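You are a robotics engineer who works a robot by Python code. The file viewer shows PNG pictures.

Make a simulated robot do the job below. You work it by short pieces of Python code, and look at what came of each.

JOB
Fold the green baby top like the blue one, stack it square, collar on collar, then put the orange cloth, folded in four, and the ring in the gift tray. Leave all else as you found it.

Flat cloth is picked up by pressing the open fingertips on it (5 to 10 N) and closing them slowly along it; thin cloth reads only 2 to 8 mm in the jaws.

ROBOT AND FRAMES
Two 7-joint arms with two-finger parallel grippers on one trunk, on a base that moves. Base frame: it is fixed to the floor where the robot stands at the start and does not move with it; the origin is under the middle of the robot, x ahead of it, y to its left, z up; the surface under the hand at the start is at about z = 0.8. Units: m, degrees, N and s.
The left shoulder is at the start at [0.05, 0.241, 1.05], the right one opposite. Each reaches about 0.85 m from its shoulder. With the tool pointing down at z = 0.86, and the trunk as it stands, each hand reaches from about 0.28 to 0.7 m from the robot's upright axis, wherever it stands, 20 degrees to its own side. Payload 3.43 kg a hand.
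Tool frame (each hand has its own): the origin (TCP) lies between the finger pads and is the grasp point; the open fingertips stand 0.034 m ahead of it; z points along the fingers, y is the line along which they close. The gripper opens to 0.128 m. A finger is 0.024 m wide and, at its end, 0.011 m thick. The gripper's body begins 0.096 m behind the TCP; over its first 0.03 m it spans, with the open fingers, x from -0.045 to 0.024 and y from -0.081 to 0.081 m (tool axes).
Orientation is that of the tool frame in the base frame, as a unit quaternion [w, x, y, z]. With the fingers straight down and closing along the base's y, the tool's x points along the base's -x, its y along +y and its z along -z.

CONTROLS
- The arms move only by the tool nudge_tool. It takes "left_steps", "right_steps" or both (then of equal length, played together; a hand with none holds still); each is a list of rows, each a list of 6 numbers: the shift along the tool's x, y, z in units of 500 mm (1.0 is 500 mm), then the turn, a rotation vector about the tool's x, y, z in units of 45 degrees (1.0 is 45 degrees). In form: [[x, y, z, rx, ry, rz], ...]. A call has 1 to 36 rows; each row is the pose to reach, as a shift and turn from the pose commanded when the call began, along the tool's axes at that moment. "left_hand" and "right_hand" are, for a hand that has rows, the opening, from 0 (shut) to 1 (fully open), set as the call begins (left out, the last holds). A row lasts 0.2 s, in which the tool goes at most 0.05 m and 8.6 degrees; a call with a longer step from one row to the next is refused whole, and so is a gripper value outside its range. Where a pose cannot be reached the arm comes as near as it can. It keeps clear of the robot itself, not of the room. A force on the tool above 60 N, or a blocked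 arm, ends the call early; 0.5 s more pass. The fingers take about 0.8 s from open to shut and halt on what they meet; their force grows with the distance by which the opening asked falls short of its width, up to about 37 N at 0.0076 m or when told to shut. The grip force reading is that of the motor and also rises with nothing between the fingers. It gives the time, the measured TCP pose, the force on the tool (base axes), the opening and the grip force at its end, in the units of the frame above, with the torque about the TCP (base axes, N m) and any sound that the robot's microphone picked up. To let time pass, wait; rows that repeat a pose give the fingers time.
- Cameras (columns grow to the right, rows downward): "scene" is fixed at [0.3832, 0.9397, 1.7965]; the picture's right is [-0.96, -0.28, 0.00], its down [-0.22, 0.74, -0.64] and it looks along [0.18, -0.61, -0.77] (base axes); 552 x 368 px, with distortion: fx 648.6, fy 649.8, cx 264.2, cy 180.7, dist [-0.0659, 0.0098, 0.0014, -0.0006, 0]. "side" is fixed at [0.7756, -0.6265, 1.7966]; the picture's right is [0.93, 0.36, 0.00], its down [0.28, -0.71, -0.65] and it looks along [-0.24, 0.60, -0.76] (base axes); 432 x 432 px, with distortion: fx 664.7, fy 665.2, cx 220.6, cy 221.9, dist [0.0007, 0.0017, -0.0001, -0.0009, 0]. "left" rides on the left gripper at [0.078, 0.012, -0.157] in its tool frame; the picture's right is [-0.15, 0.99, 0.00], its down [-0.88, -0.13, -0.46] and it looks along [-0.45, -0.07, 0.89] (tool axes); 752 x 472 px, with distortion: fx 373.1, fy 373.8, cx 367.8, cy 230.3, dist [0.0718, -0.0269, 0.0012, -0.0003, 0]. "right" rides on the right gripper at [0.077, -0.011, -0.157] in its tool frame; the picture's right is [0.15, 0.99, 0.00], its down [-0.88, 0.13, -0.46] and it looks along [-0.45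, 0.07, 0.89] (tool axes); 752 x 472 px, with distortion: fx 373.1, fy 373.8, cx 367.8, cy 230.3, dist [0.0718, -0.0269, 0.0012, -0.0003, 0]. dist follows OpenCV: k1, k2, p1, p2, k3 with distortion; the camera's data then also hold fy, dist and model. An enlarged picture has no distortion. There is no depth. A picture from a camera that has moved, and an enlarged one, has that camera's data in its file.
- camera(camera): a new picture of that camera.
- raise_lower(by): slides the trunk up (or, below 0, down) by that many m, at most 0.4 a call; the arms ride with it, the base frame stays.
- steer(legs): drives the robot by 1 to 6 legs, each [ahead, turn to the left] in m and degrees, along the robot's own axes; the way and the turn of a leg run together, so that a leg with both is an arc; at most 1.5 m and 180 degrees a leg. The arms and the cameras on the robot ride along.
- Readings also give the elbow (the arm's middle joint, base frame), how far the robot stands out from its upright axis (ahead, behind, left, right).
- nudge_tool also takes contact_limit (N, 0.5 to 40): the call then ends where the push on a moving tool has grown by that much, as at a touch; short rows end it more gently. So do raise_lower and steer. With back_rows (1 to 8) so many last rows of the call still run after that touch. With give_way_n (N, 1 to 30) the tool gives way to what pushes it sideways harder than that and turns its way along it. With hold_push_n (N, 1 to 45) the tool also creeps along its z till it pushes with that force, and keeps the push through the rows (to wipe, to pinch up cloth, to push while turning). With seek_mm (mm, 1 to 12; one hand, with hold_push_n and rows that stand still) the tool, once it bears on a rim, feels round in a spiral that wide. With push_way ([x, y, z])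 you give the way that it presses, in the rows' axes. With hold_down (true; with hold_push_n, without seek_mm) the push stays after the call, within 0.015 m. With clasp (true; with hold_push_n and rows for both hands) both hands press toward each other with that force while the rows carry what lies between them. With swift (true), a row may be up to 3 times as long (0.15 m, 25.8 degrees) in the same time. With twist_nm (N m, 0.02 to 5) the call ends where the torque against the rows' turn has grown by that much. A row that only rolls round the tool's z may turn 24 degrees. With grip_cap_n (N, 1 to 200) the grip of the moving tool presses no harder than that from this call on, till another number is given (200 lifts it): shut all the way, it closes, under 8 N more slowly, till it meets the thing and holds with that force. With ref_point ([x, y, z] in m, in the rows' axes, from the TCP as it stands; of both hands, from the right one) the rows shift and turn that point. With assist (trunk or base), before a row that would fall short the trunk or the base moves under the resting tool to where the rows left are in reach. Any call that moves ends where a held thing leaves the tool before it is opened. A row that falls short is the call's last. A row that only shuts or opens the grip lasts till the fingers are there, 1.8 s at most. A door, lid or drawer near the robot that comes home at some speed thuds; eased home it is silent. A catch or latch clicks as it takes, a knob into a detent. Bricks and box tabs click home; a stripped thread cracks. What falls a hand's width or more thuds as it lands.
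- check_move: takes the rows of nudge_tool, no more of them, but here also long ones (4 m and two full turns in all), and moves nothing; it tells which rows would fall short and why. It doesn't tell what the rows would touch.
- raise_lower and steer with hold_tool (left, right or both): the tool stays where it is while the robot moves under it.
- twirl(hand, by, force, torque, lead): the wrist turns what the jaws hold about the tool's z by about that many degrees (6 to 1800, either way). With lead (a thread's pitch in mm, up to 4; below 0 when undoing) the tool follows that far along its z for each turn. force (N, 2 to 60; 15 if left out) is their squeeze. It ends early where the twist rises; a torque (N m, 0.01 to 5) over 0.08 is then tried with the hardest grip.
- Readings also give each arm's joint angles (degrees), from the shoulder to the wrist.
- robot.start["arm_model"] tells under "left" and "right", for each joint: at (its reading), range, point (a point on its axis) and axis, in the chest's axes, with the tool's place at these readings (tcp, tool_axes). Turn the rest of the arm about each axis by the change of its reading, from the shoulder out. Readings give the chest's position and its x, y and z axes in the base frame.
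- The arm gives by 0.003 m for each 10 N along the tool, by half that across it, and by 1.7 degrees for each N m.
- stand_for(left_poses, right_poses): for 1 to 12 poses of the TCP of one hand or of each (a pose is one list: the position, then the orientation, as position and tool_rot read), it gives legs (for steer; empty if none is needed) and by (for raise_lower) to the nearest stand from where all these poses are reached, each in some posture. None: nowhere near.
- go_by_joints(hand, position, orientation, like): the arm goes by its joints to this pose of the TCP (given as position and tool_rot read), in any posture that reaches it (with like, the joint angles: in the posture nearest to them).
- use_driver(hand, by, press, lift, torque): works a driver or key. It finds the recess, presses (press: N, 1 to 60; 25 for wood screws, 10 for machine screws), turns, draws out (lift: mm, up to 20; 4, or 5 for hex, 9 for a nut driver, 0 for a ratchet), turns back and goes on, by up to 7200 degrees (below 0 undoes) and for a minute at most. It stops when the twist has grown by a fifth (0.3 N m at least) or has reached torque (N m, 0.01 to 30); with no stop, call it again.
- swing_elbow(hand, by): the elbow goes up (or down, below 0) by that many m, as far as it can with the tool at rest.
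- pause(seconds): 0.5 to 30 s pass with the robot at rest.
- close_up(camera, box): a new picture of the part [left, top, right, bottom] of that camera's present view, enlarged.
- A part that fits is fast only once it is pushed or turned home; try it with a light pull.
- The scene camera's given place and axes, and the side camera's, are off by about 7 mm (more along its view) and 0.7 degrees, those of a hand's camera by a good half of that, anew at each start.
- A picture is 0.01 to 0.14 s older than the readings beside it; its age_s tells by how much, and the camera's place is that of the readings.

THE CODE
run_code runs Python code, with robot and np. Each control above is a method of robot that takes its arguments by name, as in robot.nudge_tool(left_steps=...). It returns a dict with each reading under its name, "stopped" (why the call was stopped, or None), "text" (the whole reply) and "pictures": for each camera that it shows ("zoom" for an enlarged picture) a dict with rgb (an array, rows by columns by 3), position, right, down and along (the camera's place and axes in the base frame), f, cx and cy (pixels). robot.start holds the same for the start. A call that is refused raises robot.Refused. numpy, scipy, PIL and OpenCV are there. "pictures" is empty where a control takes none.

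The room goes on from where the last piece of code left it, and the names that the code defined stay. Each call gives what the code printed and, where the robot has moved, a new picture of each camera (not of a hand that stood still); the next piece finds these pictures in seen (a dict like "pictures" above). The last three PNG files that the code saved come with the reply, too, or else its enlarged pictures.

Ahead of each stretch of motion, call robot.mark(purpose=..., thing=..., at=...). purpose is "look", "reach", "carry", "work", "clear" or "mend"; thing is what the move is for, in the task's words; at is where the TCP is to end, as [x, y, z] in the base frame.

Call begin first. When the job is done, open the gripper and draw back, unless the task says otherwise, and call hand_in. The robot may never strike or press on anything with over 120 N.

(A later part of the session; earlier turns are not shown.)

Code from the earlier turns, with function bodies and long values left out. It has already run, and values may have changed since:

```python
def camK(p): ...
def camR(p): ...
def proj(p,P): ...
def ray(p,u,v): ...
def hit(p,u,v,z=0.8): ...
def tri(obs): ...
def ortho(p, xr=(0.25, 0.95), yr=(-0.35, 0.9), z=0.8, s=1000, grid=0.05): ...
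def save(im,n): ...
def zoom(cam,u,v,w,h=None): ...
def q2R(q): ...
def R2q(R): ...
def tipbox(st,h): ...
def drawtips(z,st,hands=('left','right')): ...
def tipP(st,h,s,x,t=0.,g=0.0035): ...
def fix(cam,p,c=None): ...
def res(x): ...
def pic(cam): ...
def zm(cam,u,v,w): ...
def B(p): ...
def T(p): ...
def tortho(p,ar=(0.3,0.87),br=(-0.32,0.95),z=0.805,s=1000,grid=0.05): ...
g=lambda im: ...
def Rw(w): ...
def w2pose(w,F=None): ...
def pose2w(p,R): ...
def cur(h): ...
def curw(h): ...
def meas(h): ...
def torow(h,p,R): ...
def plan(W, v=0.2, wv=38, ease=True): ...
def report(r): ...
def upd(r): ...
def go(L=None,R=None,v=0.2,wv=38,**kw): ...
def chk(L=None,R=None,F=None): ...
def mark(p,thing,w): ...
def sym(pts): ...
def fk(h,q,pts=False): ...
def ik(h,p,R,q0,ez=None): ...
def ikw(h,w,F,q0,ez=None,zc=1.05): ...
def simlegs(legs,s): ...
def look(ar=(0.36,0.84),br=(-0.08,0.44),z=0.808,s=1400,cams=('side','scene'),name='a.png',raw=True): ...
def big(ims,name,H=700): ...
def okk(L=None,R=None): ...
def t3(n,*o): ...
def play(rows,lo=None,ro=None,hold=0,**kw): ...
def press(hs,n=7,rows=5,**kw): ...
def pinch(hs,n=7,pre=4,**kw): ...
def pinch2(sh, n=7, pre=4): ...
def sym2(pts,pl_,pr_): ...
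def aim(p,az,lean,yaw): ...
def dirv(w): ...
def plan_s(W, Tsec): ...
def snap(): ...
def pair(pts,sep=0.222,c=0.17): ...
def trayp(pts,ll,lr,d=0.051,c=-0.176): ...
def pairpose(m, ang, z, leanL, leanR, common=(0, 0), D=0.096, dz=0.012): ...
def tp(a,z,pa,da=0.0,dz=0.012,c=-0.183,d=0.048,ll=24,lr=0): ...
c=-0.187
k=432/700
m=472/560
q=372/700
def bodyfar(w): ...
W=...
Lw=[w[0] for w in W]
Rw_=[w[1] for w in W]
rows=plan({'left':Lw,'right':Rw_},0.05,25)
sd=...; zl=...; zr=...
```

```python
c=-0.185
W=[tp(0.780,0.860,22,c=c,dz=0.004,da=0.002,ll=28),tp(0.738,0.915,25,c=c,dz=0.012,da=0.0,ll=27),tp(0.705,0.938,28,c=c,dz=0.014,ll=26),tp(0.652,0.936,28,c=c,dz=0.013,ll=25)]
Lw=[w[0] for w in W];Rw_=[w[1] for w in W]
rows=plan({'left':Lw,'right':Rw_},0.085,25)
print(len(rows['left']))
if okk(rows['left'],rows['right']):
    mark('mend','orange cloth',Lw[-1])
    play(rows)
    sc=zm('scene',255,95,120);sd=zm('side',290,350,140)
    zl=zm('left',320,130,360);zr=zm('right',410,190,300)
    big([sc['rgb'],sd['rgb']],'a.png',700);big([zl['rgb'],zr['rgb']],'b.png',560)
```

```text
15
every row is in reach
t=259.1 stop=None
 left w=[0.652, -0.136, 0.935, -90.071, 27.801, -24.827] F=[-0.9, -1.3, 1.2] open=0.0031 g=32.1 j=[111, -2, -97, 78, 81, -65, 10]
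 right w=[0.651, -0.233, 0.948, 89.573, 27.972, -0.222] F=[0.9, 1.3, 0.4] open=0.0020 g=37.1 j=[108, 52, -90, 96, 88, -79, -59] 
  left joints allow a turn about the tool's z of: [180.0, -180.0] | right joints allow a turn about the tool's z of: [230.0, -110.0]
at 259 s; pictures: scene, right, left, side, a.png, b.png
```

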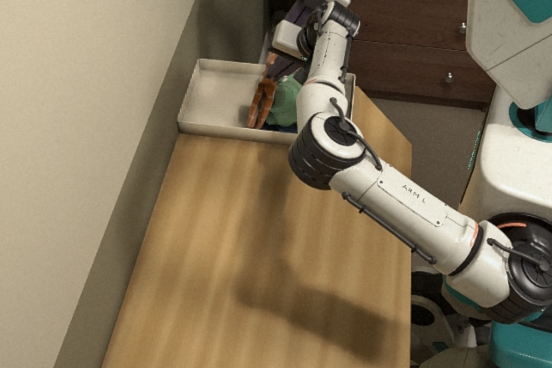

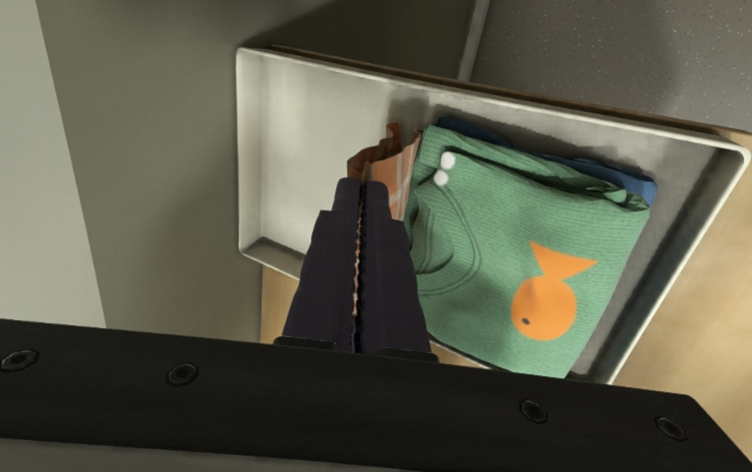

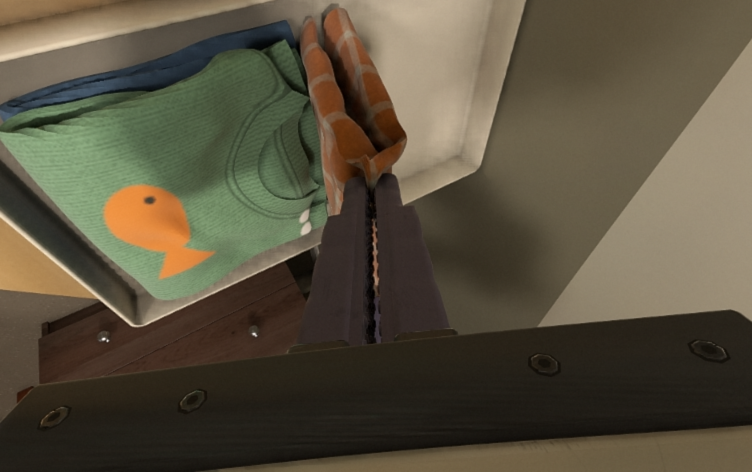

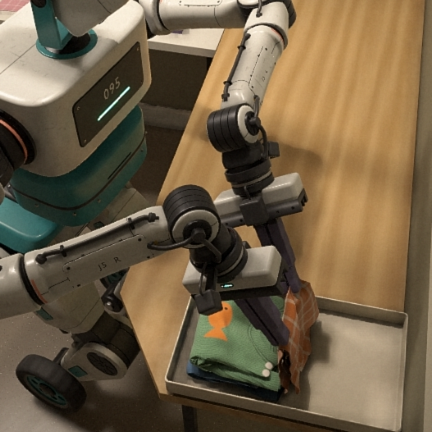

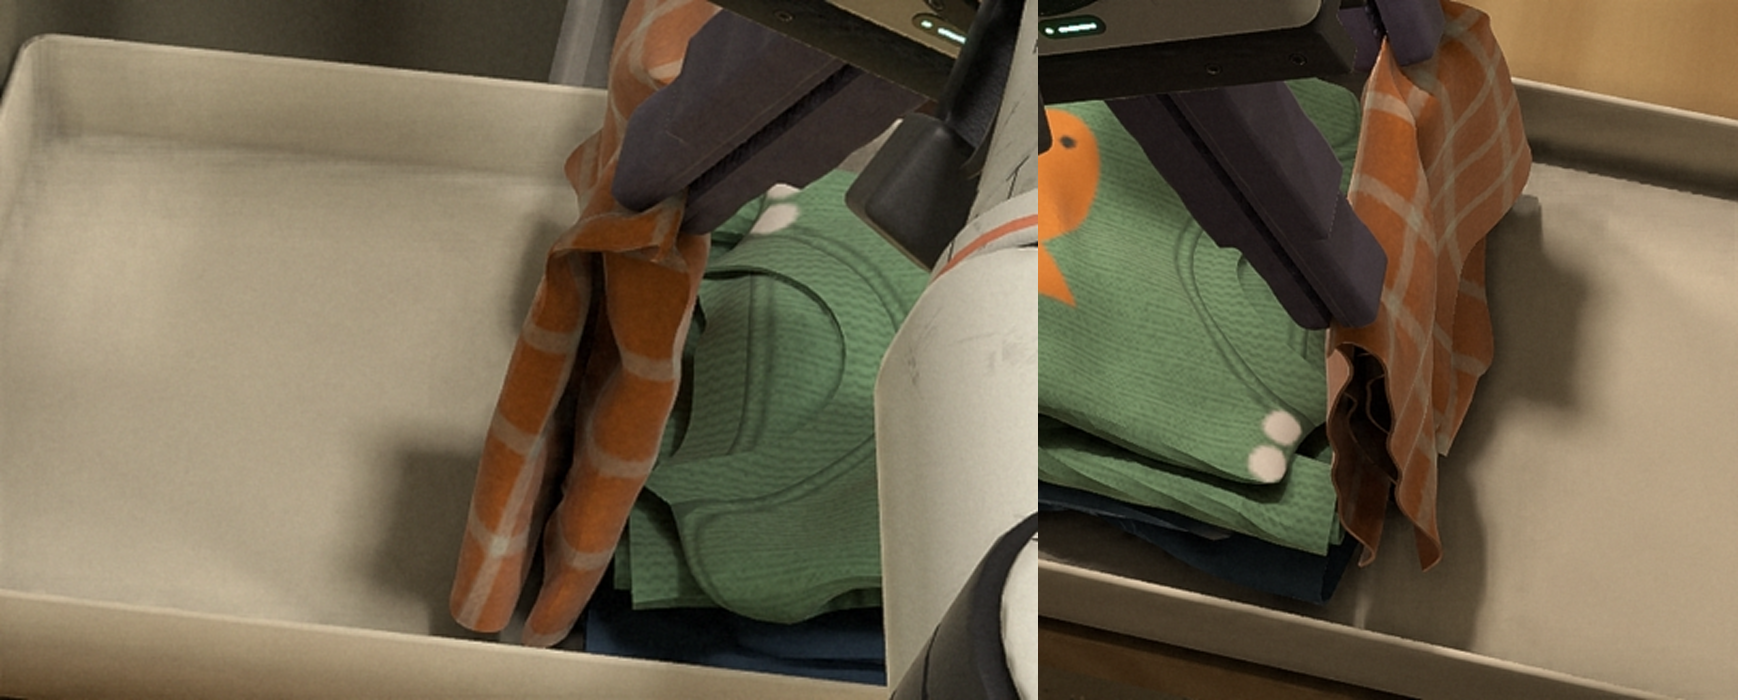

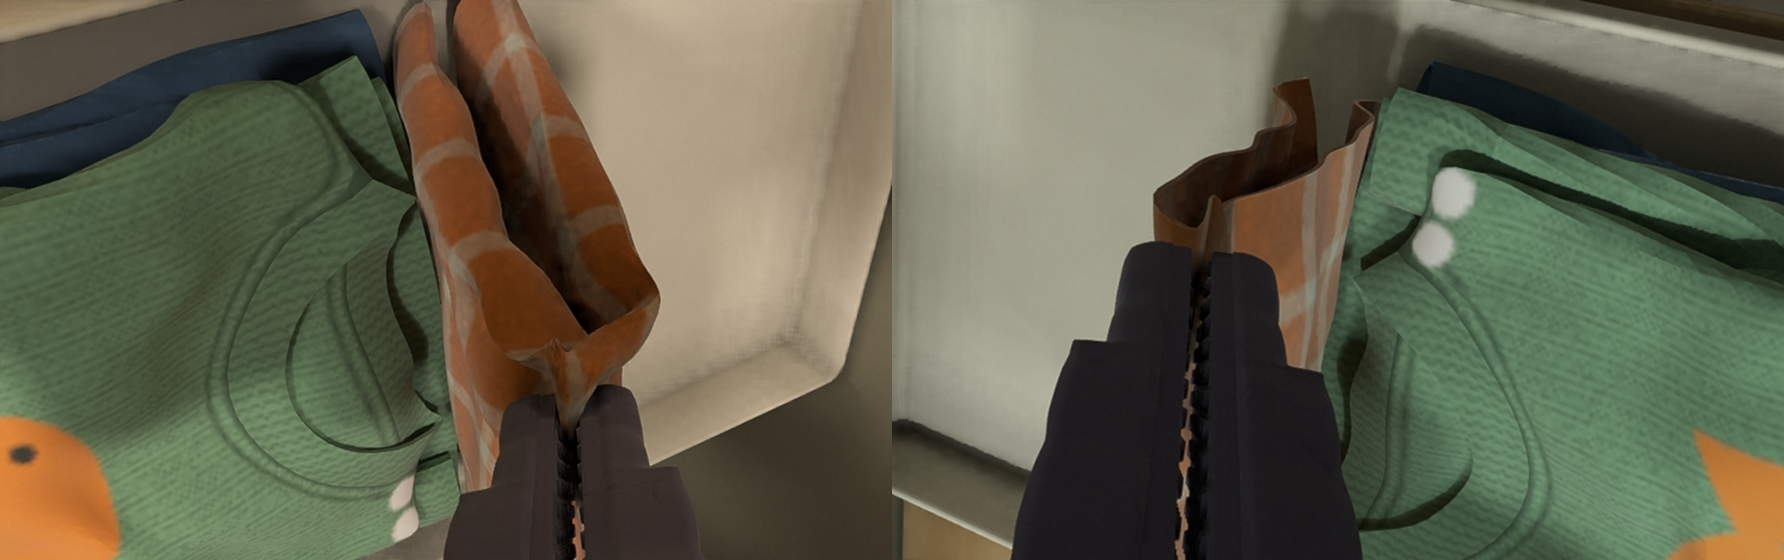

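```python
pl=pic('left')
t3('far-right corner',(sd,386*k,569*k),(zr,417*m,79*m))
t3('near-right corner',(sd,322*k,565*k),(zr,488*m,103*m))
t3('far-left end',(sc,476*q,631*q),(pl,335,6))
t3('near-left end',(sc,542*q,647*q),(pl,308,17))
for z in (0.815,0.825,0.835): print(z,'second corner',T(hit(sd,409*k,455*k,z)))
```

```text
far-right corner [ 0.687  -0.2537  0.8282] [0.0015, 0.0015]
near-right corner [ 0.6679 -0.2512  0.8188] [0.0002, 0.0002]
far-left end [ 0.6906 -0.0837  0.8297] [0.0003, 0.0003]
near-left end [ 0.6753 -0.0892  0.8211] [0.0001, 0.0001]
0.815 second corner [ 0.6891 -0.2047  0.815 ]
0.825 second corner [ 0.6889 -0.2101  0.825 ]
0.835 second corner [ 0.6888 -0.2154  0.835 ]
at 260 s; pictures: none, as the robot has not moved
```

```python
c=-0.187
W=[tp(0.651,0.920,28,c=c,dz=0.012,ll=25),tp(0.657,0.905,28,c=c,dz=0.011,ll=25),tp(0.69,0.884,26,c=c,dz=0.008,ll=26),tp(0.735,0.853,22,c=c,dz=0.004,da=0.002,ll=27),tp(0.765,0.834,19,c=c,dz=0.0,da=0.004,ll=28)]
Lw=[w[0] for w in W];Rw_=[w[1] for w in W]
rows=plan({'left':Lw,'right':Rw_},0.055,25)
print(len(rows['left']))
if okk(rows['left'],rows['right']):
    mark('carry','orange cloth',tp(0.795,0.823,18,c=c,ll=28)[0])
    play(rows)
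    sc=zm('scene',235,100,120);sd=zm('side',320,360,160)
    zl=zm('left',260,200,420);zr=zm('right',480,240,400)
    big([sc['rgb'],sd['rgb']],'a.png',700);big([zl['rgb'],zr['rgb']],'b.png',560)
```

```text
18
every row is in reach
t=263.7 stop=None
 left w=[0.765, -0.14, 0.834, -89.974, 19.436, -27.932] F=[-1.6, -0.4, 0.8] open=0.0031 g=31.8 j=[93, -6, -96, 45, 90, -54, -23]
 right w=[0.77, -0.235, 0.834, 90.194, 19.402, -0.378] F=[-0.5, 2.2, 0.9] open=0.0020 g=36.8 j=[96, 25, -95, 51, 91, -73, -78] 
  left joints allow a turn about the tool's z of: [150.0, -190.0] | right joints allow a turn about the tool's z of: [250.0, -90.0]
at 264 s; pictures: scene, right, left, side, a.png, b.png
```

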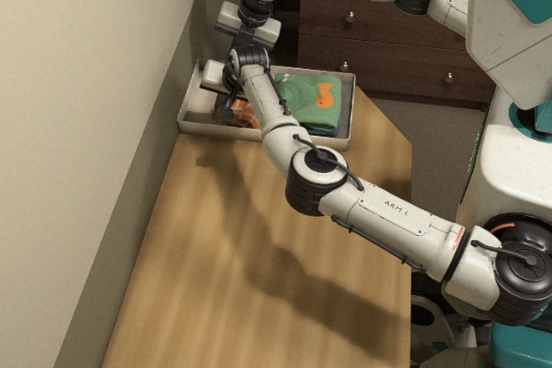

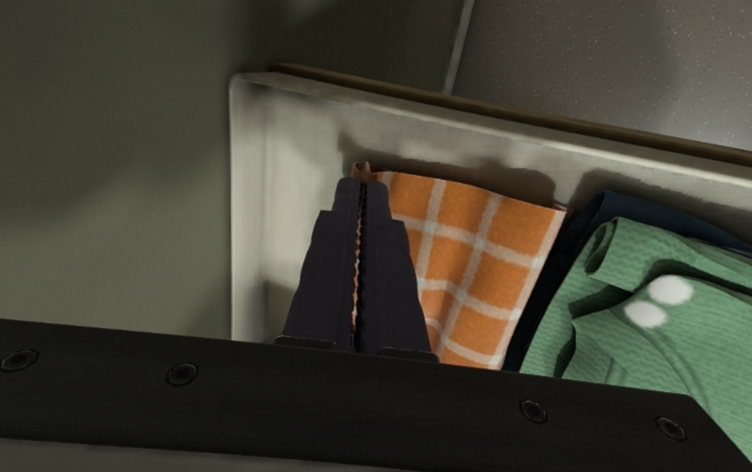

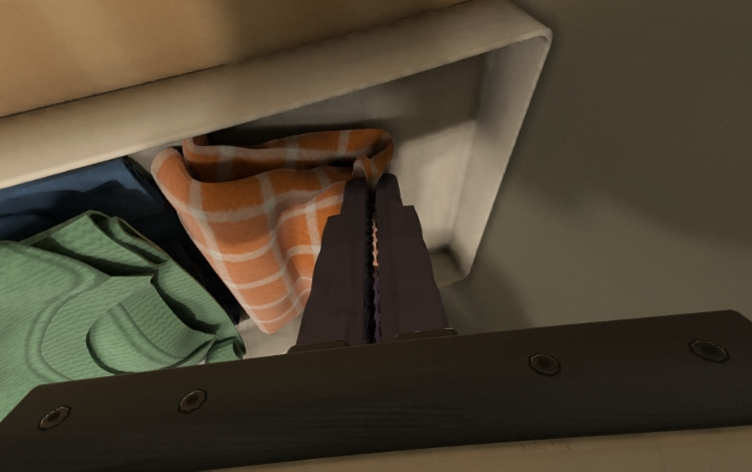

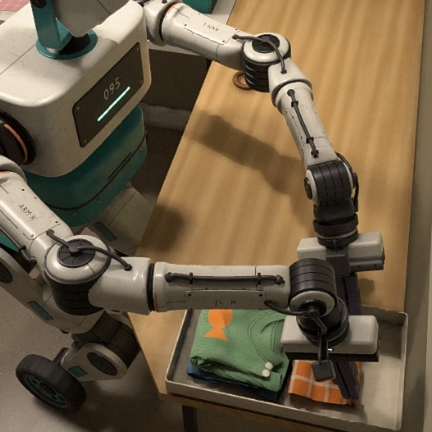

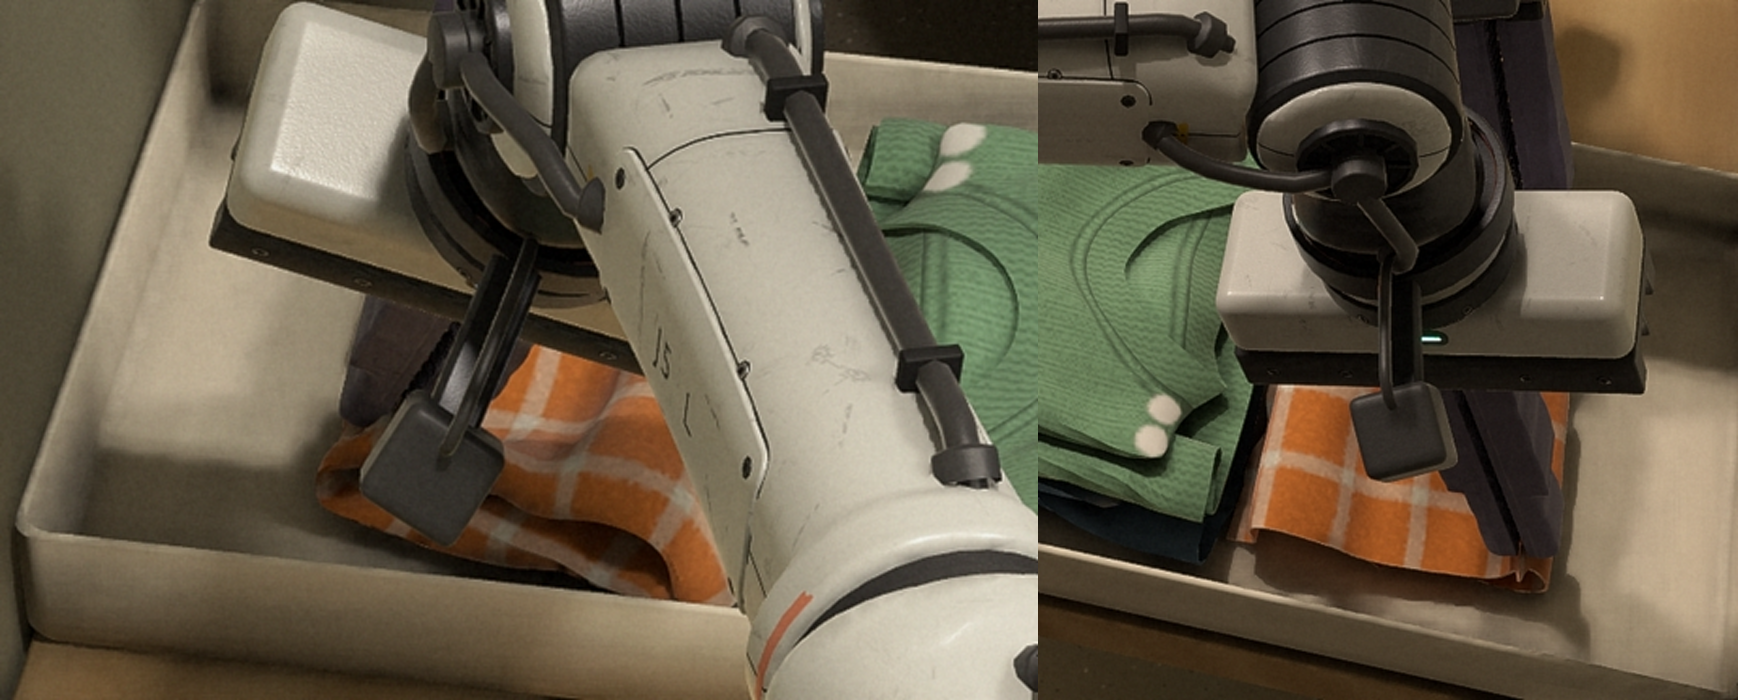

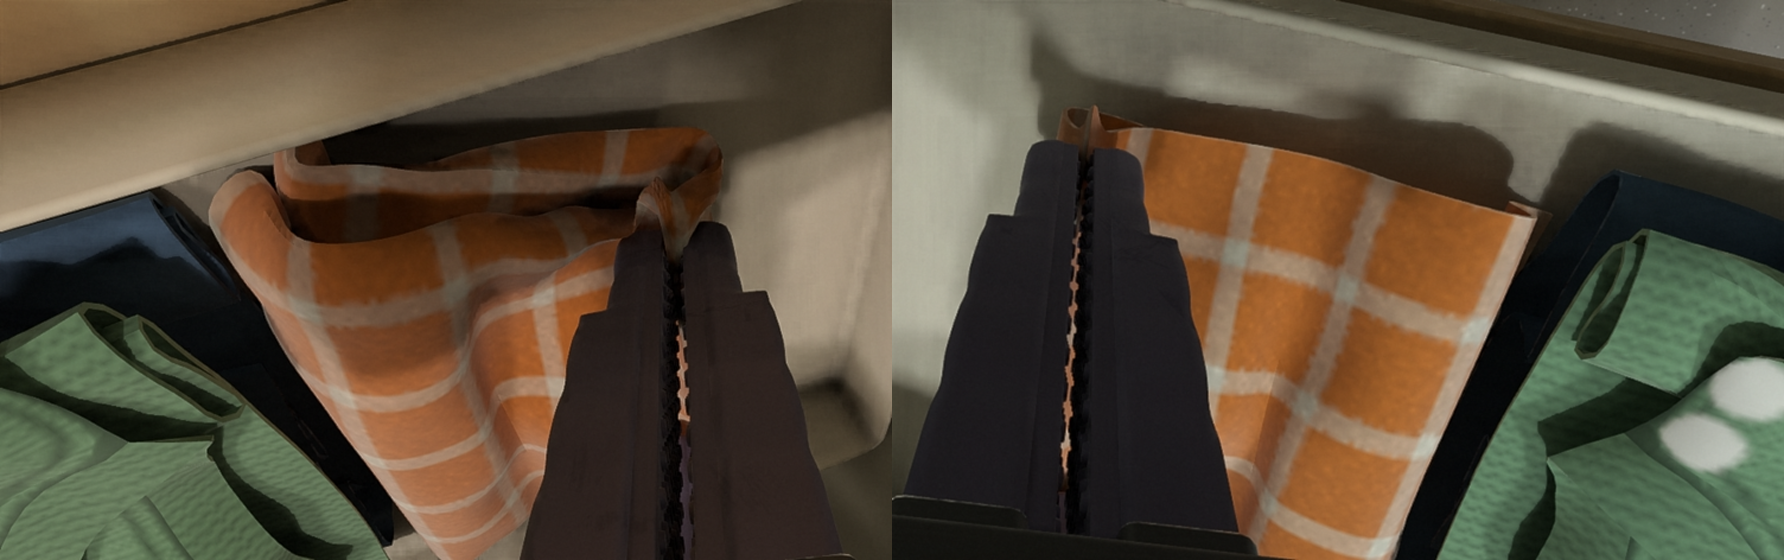

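```python
W=[tp(0.795,0.829,18,c=c,dz=-0.003,da=0.003,ll=28)]
Lw=[w[0] for w in W];Rw_=[w[1] for w in W]
print(bodyfar(Lw[-1]),bodyfar(Rw_[-1]))
rows=plan({'left':Lw,'right':Rw_},0.04,25)
print(len(rows['left']))
if okk(rows['left'],rows['right']):
    play(rows)
    sc=zm('scene',235,100,120);sd=zm('side',320,360,160)
    zl=zm('left',240,220,420);zr=zm('right',500,250,400)
    big([sc['rgb'],sd['rgb']],'a.png',700);big([zl['rgb'],zr['rgb']],'b.png',560)
```

```text
0.8353 0.8349
6
every row is in reach
t=265.2 stop=None
 left w=[0.794, -0.139, 0.829, -89.649, 17.919, -28.165] F=[-1.5, -2.5, 0.0] open=0.0031 g=31.8 j=[91, -14, -91, 24, 95, -57, -39]
 right w=[0.798, -0.234, 0.826, 89.93, 18.037, 0.083] F=[-0.9, 2.0, 0.3] open=0.0020 g=37.8 j=[94, 13, -93, 29, 93, -74, -89] 
  left joints allow a turn about the tool's z of: [130.0, -210.0] | right joints allow a turn about the tool's z of: [260.0, -80.0]
at 265 s; pictures: scene, right, left, side, a.png, b.png
```

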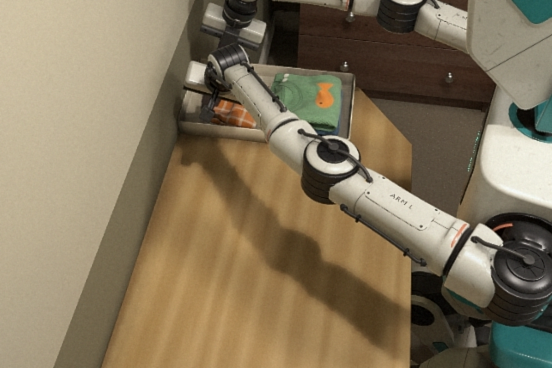

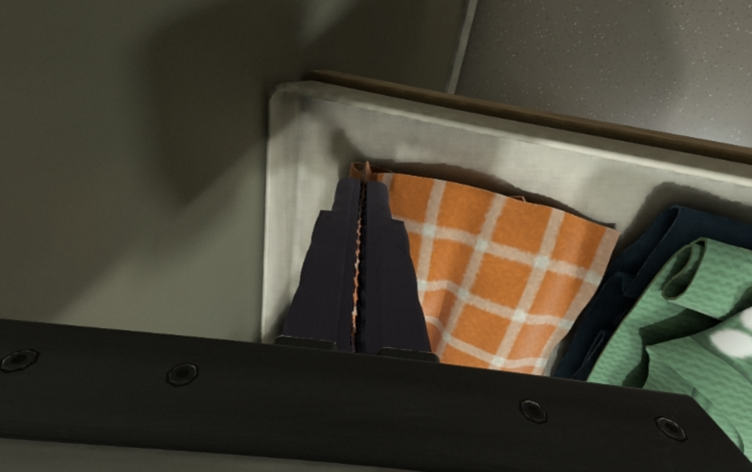

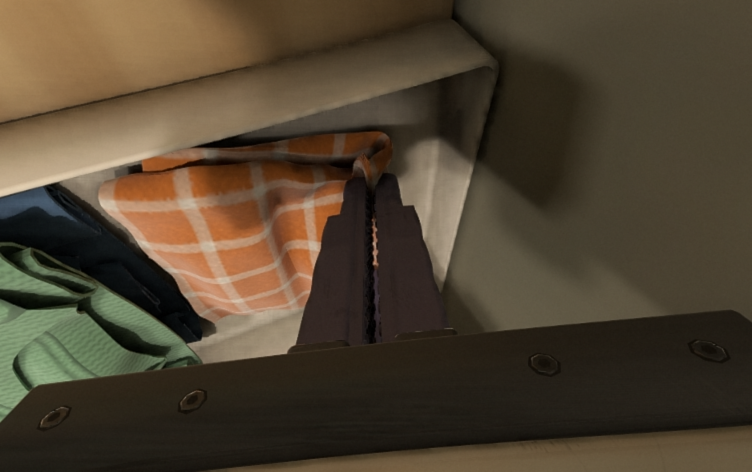

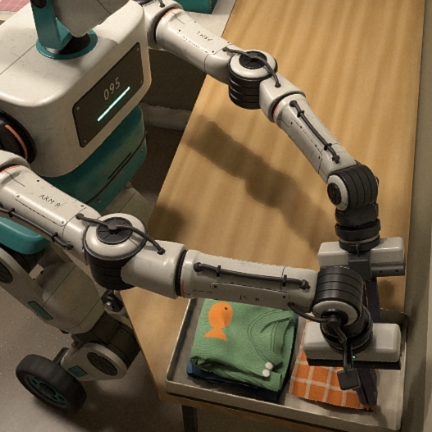

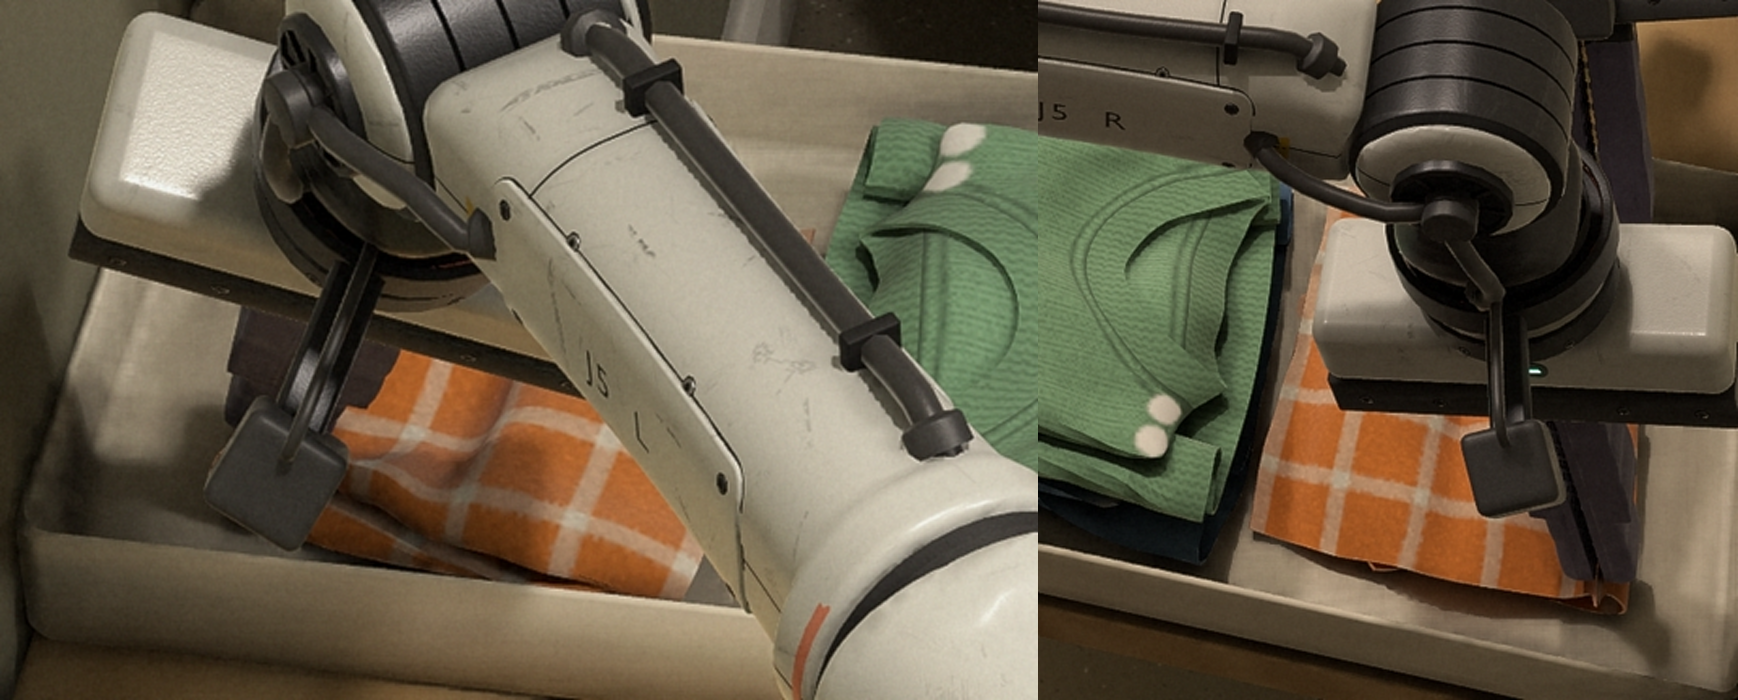

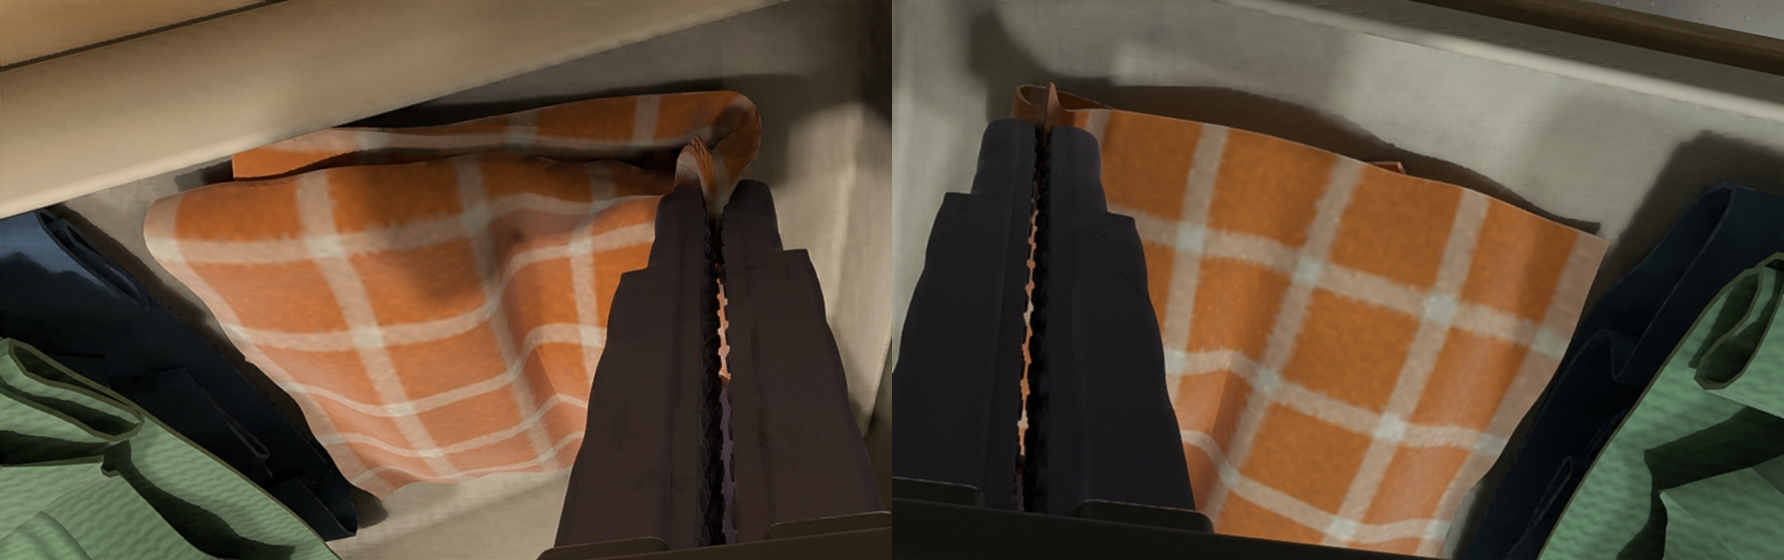

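```python
z2=zm('right',520,200,126);s2=zm('side',322,400,72);z3=zm('left',170,165,160)
big([z2['rgb'],s2['rgb']],'a.png',708);big([z3['rgb']],'b.png',708)
t3('bottom corner',(sd,328*k,564*k),(zr,508*m,163*m))
t3('top corner',(sd,214*k,531*k),(zr,716*m,240*m),(zl,386*m,499*m))
print('bottom-left',T(hit(zl,233*m,160*m,0.81)),'top-left',T(hit(zl,147*m,215*m,0.812)))
```

```text
bottom corner [ 0.7177 -0.2524  0.8155] [0.0011, 0.0011]
top corner [ 0.6733 -0.246   0.8113] [0.0016, 0.0012, 0.0007]
bottom-left [ 0.6995 -0.0931  0.81  ] top-left [ 0.6799 -0.0987  0.812 ]
at 265 s; pictures: a.png, b.png
```

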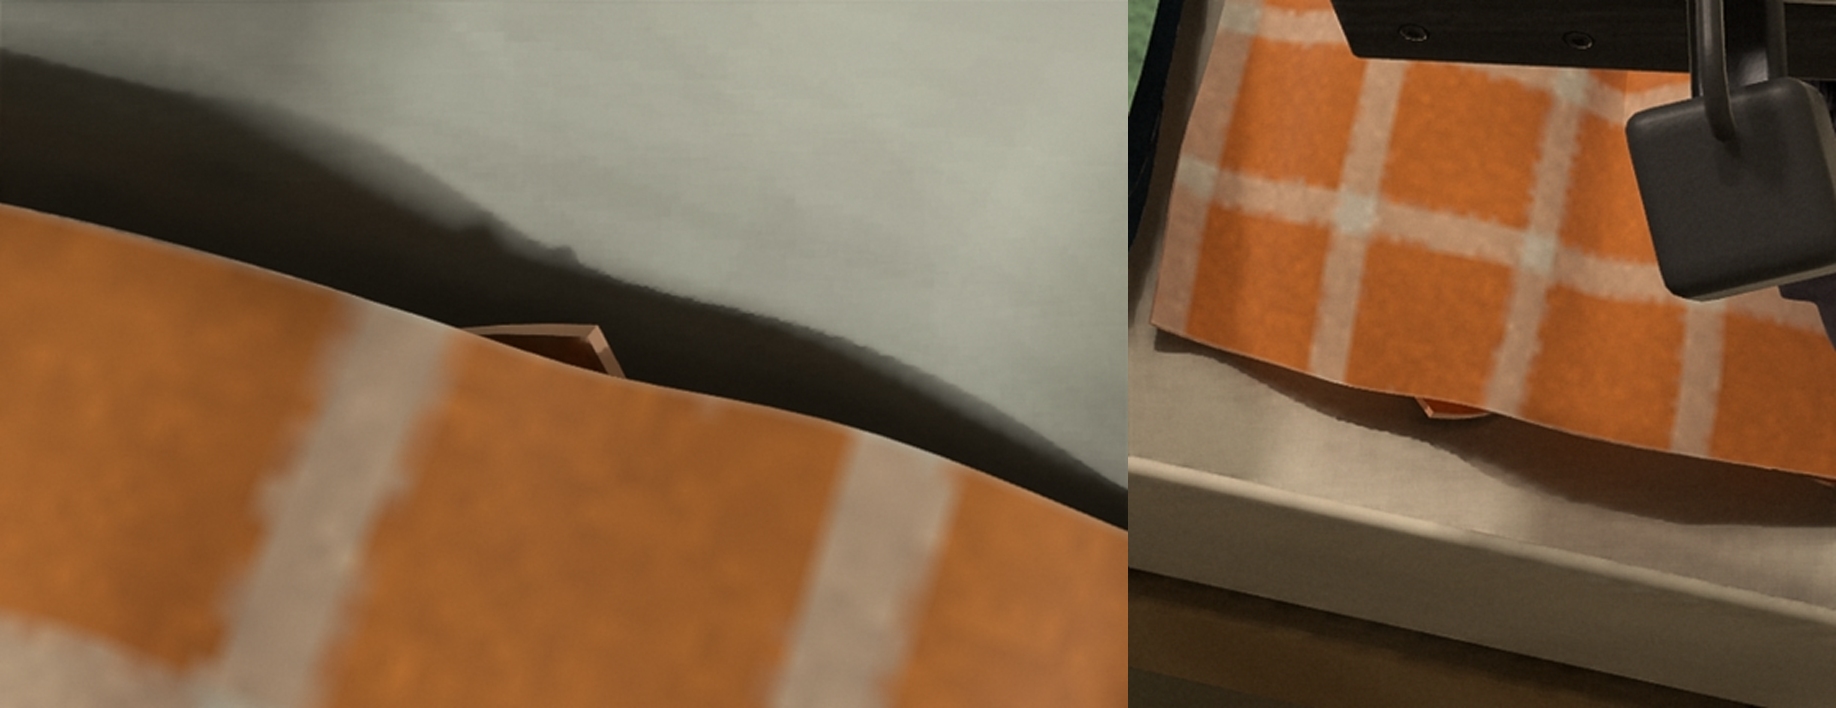

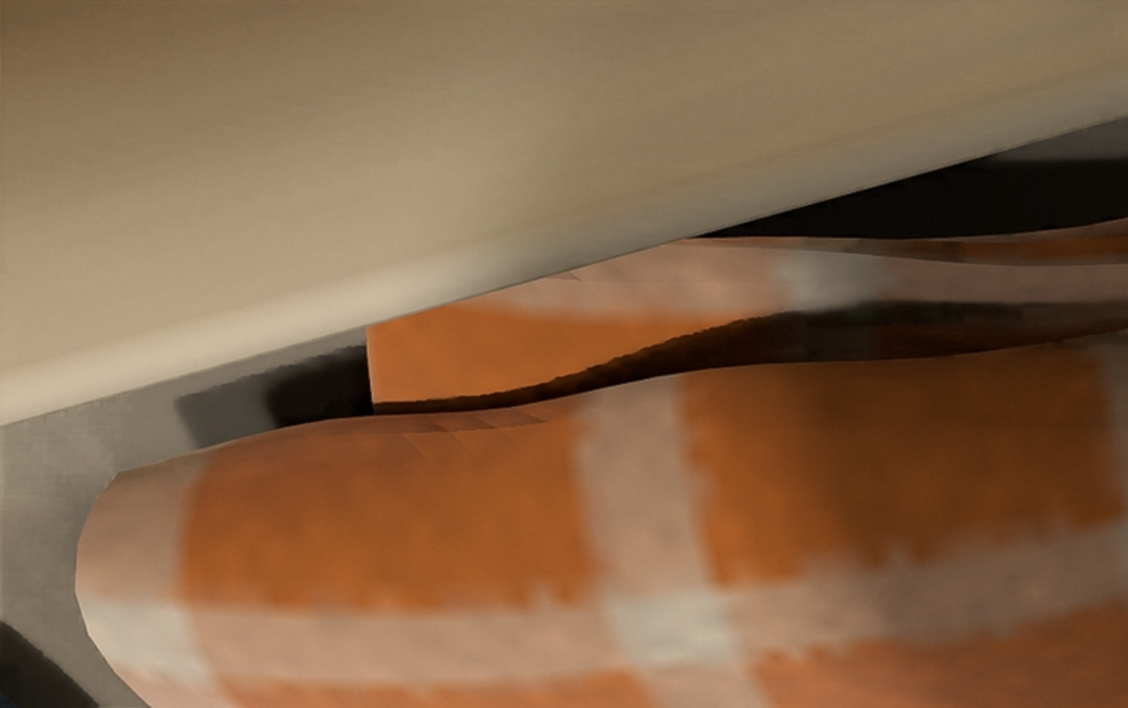

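```python
W1=[tp(0.800,0.822,20,c=c,dz=-0.004,da=0.004,ll=28)]
W2=[tp(0.800,0.822,20,c=c,dz=-0.004,da=0.004,ll=28),tp(0.818,0.823,26,c=c,dz=-0.004,da=0.001,ll=28)]
W3=[tp(0.819,0.845,28,c=c,dz=-0.002,ll=28),tp(0.795,0.90,28,c=c,dz=0.0,ll=26)]
print([ (bodyfar(w[0]),bodyfar(w[1])) for w in W1+W2+W3])
if okk([w[0] for w in W1+W2+W3],[w[1] for w in W1+W2+W3]):
    go([w[0] for w in W1],[w[1] for w in W1],v=0.04)
    mark('clear','orange cloth',W3[-1][0])
    rows=plan({'left':[w[0] for w in W2[1:]+W3],'right':[w[1] for w in W2[1:]+W3]},0.06,20)
    rows={h:[curw(h)]*3+l for h,l in rows.items()}
    play(rows,lo=0.014,ro=0.014)
    sc=zm('scene',225,100,120);sd=zm('side',340,360,160)
    zl=zm('left',300,170,420);zr=zm('right',450,220,400)
    big([sc['rgb'],sd['rgb']],'a.png',700);big([zl['rgb'],zr['rgb']],'b.png',560)
```

```text
[(np.float64(0.8355), np.float64(0.8357)), (np.float64(0.8355), np.float64(0.8357)), (np.float64(0.8388), np.float64(0.8348)), (np.float64(0.8349), np.float64(0.8295)), (np.float64(0.8103), np.float64(0.8055))]
every row is in reach
t=266.1 stop=None
 left w=[0.8, -0.139, 0.822, -90.313, 19.502, -28.16] F=[-2.5, -2.2, 1.8] open=0.0031 g=31.7 j=[90, -13, -92, 26, 93, -55, -38]
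 right w=[0.804, -0.235, 0.817, 90.282, 19.703, 0.351] F=[0.1, 3.0, 0.7] open=0.0020 g=37.0 j=[93, 14, -92, 30, 93, -72, -89] 
  left joints allow a turn about the tool's z of: [130.0, -210.0] | right joints allow a turn about the tool's z of: [260.0, -80.0]
t=269.7 stop=None
 left w=[0.795, -0.138, 0.9, -90.127, 28.502, -25.834] F=[-2.3, 1.0, 0.5] open=0.0141 g=0.1 j=[100, -8, -98, 43, 87, -56, -21]
 right w=[0.795, -0.237, 0.9, 89.828, 28.206, -0.423] F=[-0.6, -1.3, 0.6] open=0.0141 g=0.0 j=[100, 27, -93, 54, 90, -69, -76] 
  left joints allow a turn about the tool's z of: [150.0, -190.0] | right joints allow a turn about the tool's z of: [250.0, -90.0]
at 270 s; pictures: scene, right, left, side, a.png, b.png
```

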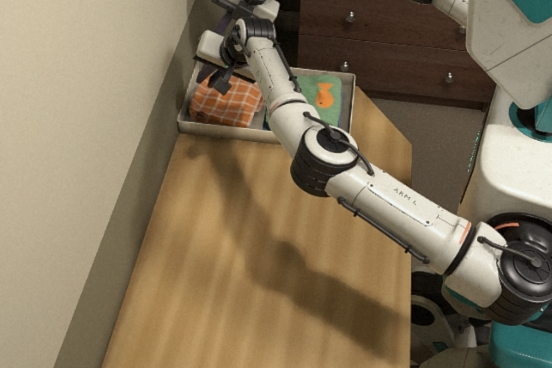

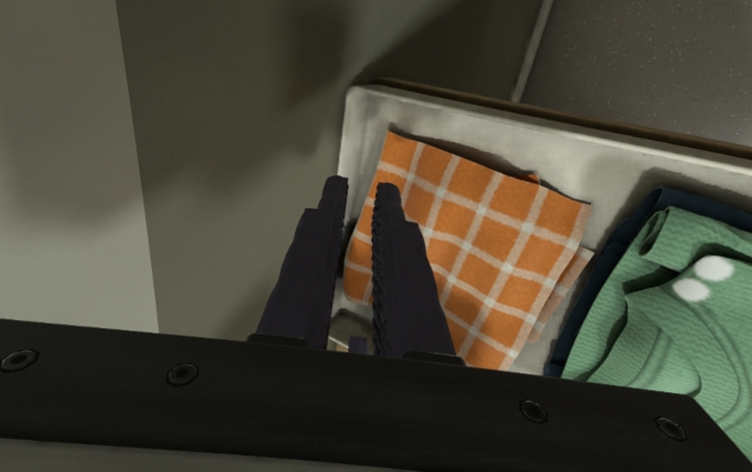

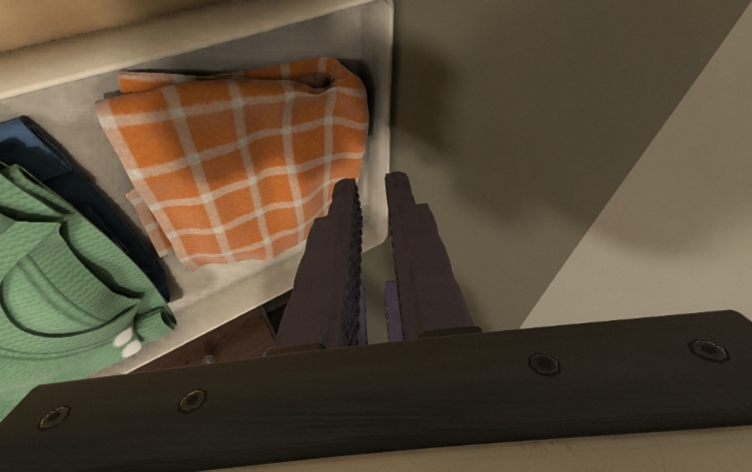

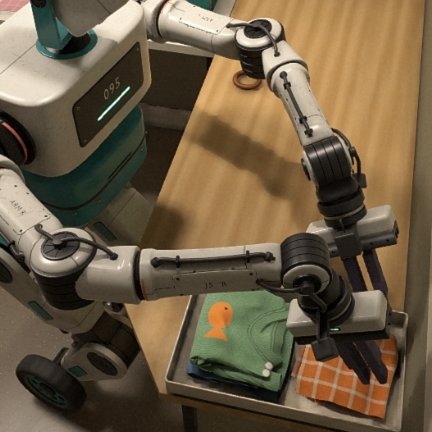

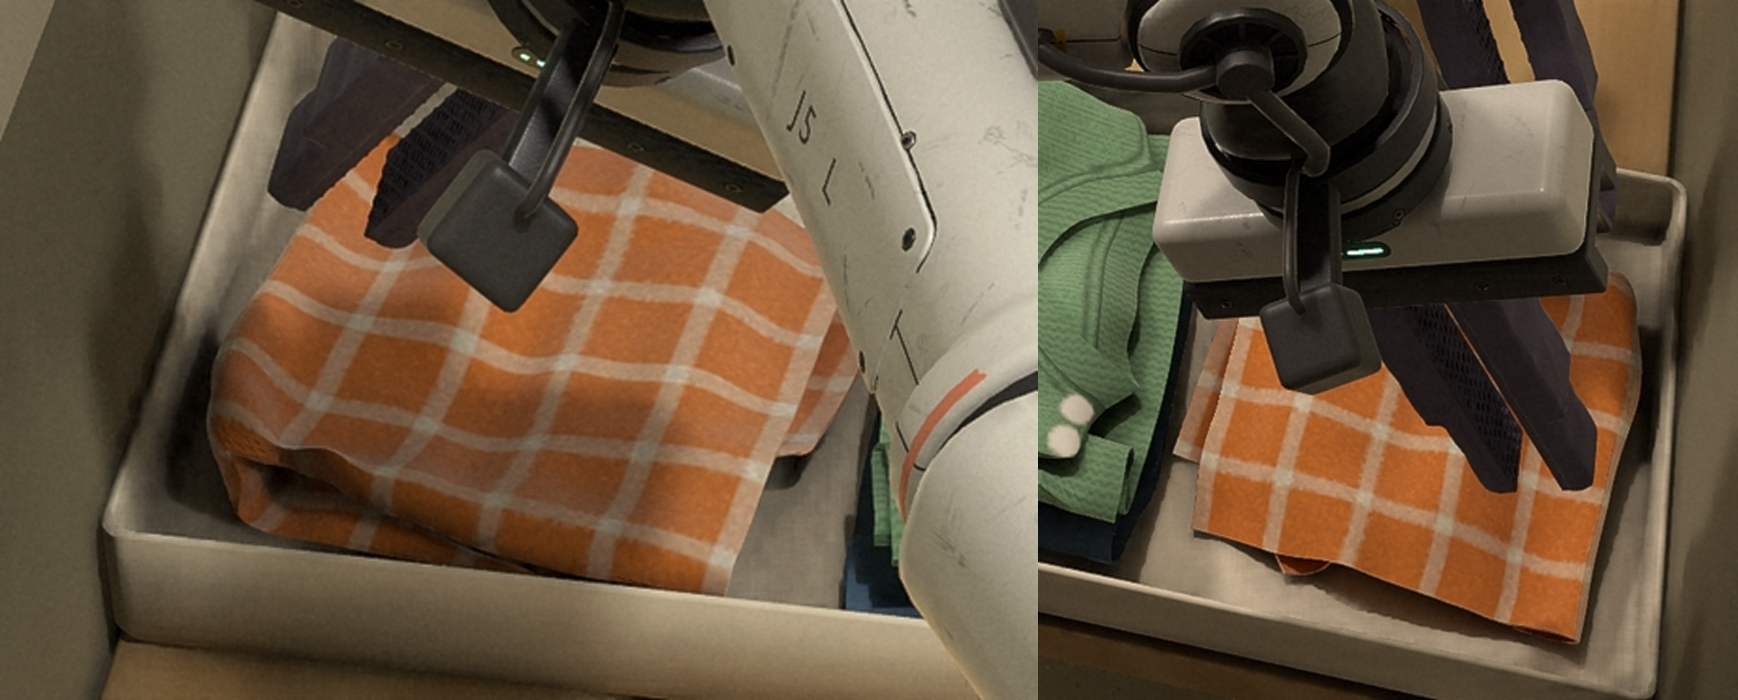

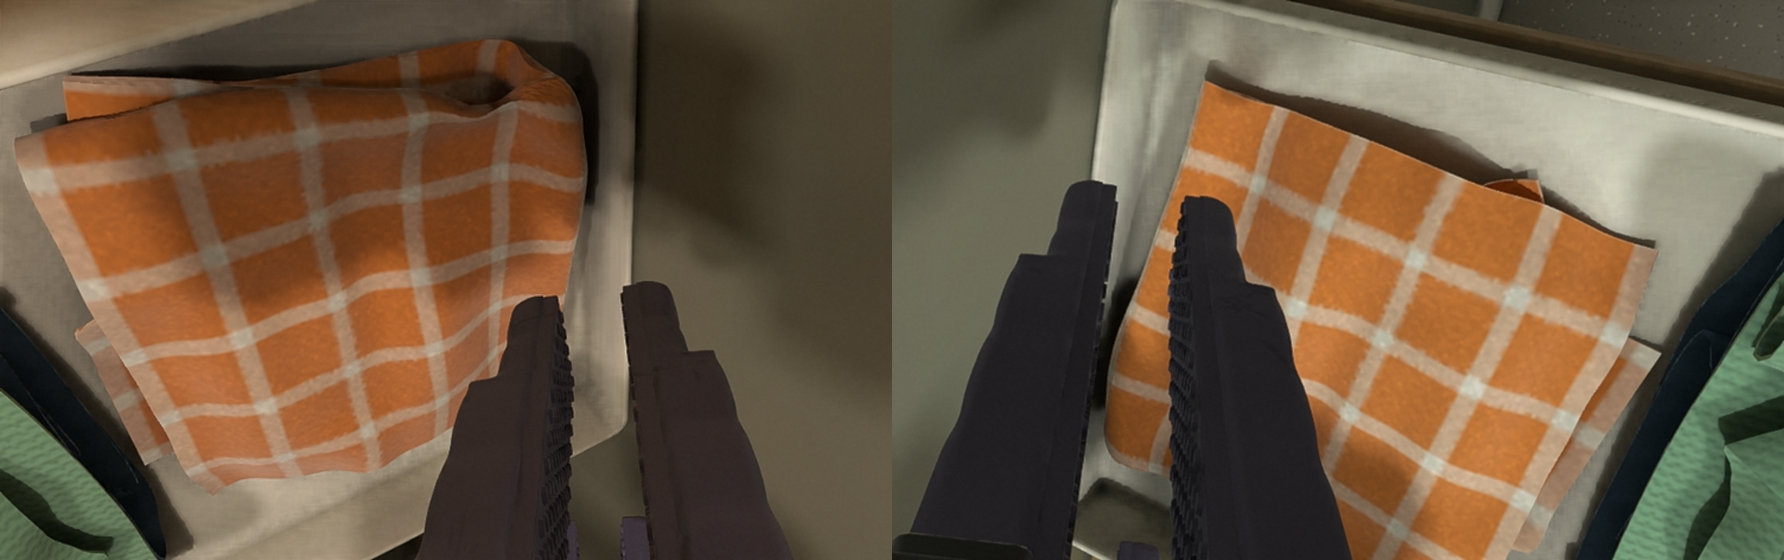

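```python
t3('bottom corner',(sd,249*k,573*k),(zr,643*m,180*m))
t3('top corner',(sd,156*k,528*k),(zr,764*m,247*m),(zl,213*m,494*m))
t3('third corner',(sd,136*k,457*k),(zr,769*m,353*m),(zl,145*m,463*m))
t3('fold right',(sd,542*k,638*k),(zr,313*m,83*m))
t3('fold left top',(sc,250*q,432*q),(zl,535*m,88*m))
t3('stripe x left',(sc,318*q,408*q),(zl,505*m,108*m))
t3('stripe x mid',(sc,465*q,345*q),(zl,315*m,220*m))
print('bottom-left',T(hit(zl,64*m,76*m,0.81)),'top-left',T(hit(zl,17*m,138*m,0.812)))
rs=zm('side',247,79,72)
big([rs['rgb']],'a.png',700)
print(T(hit(fix('side',pic('side')),247,79,0.81)))
print(proj(fix('scene',pic('scene')),B([[0.447,0.527,0.81]])))
```

```text
bottom corner [ 0.7196 -0.2543  0.8155] [0.0009, 0.0009]
top corner [ 0.6836 -0.2421  0.8083] [0.0019, 0.0012, 0.0013]
third corner [ 0.6716 -0.2136  0.8069] [0.0021, 0.0009, 0.0012]
fold right [ 0.8238 -0.2567  0.8169] [0.0011, 0.0011]
fold left top [ 0.814  -0.1049  0.8435] [0.0019, 0.0019]
stripe x left [ 0.792  -0.0894  0.8697] [0.0011, 0.0011]
stripe x mid [ 0.7387 -0.0449  0.9403] [0.0054, 0.0054]
bottom-left [ 0.7094 -0.0835  0.81  ] top-left [ 0.694  -0.0929  0.812 ]
[0.4488 0.5056 0.81  ]
[[349.6243 451.8535]]
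at 270 s; pictures: a.png
```

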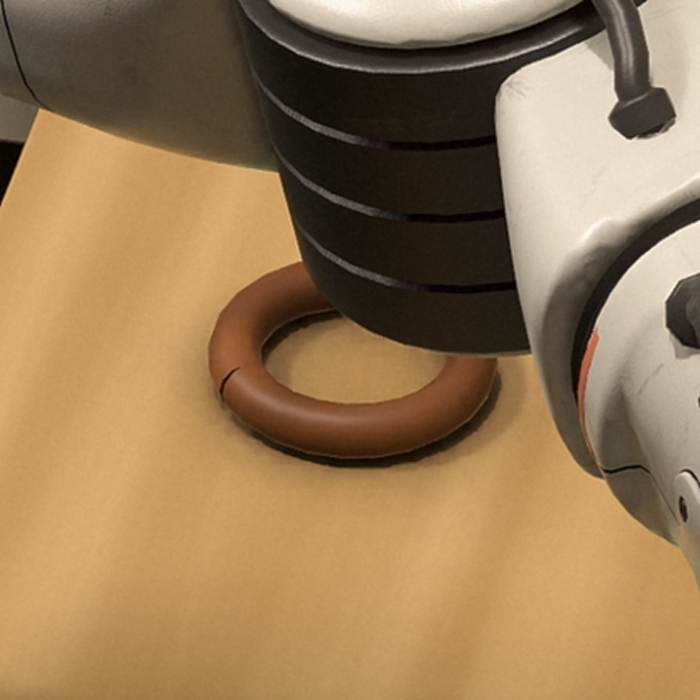

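```python
z2=zm('right',570,290,170);s2=zm('side',305,365,72);z3=zm('left',150,225,160);c2=zm('scene',240,108,92)
big([z2['rgb'],s2['rgb']],'a.png',708);big([z3['rgb']],'b.png',708);big([c2['rgb']],'c.png',744)
```

```text
at 270 s; pictures: a.png, b.png, c.png
```

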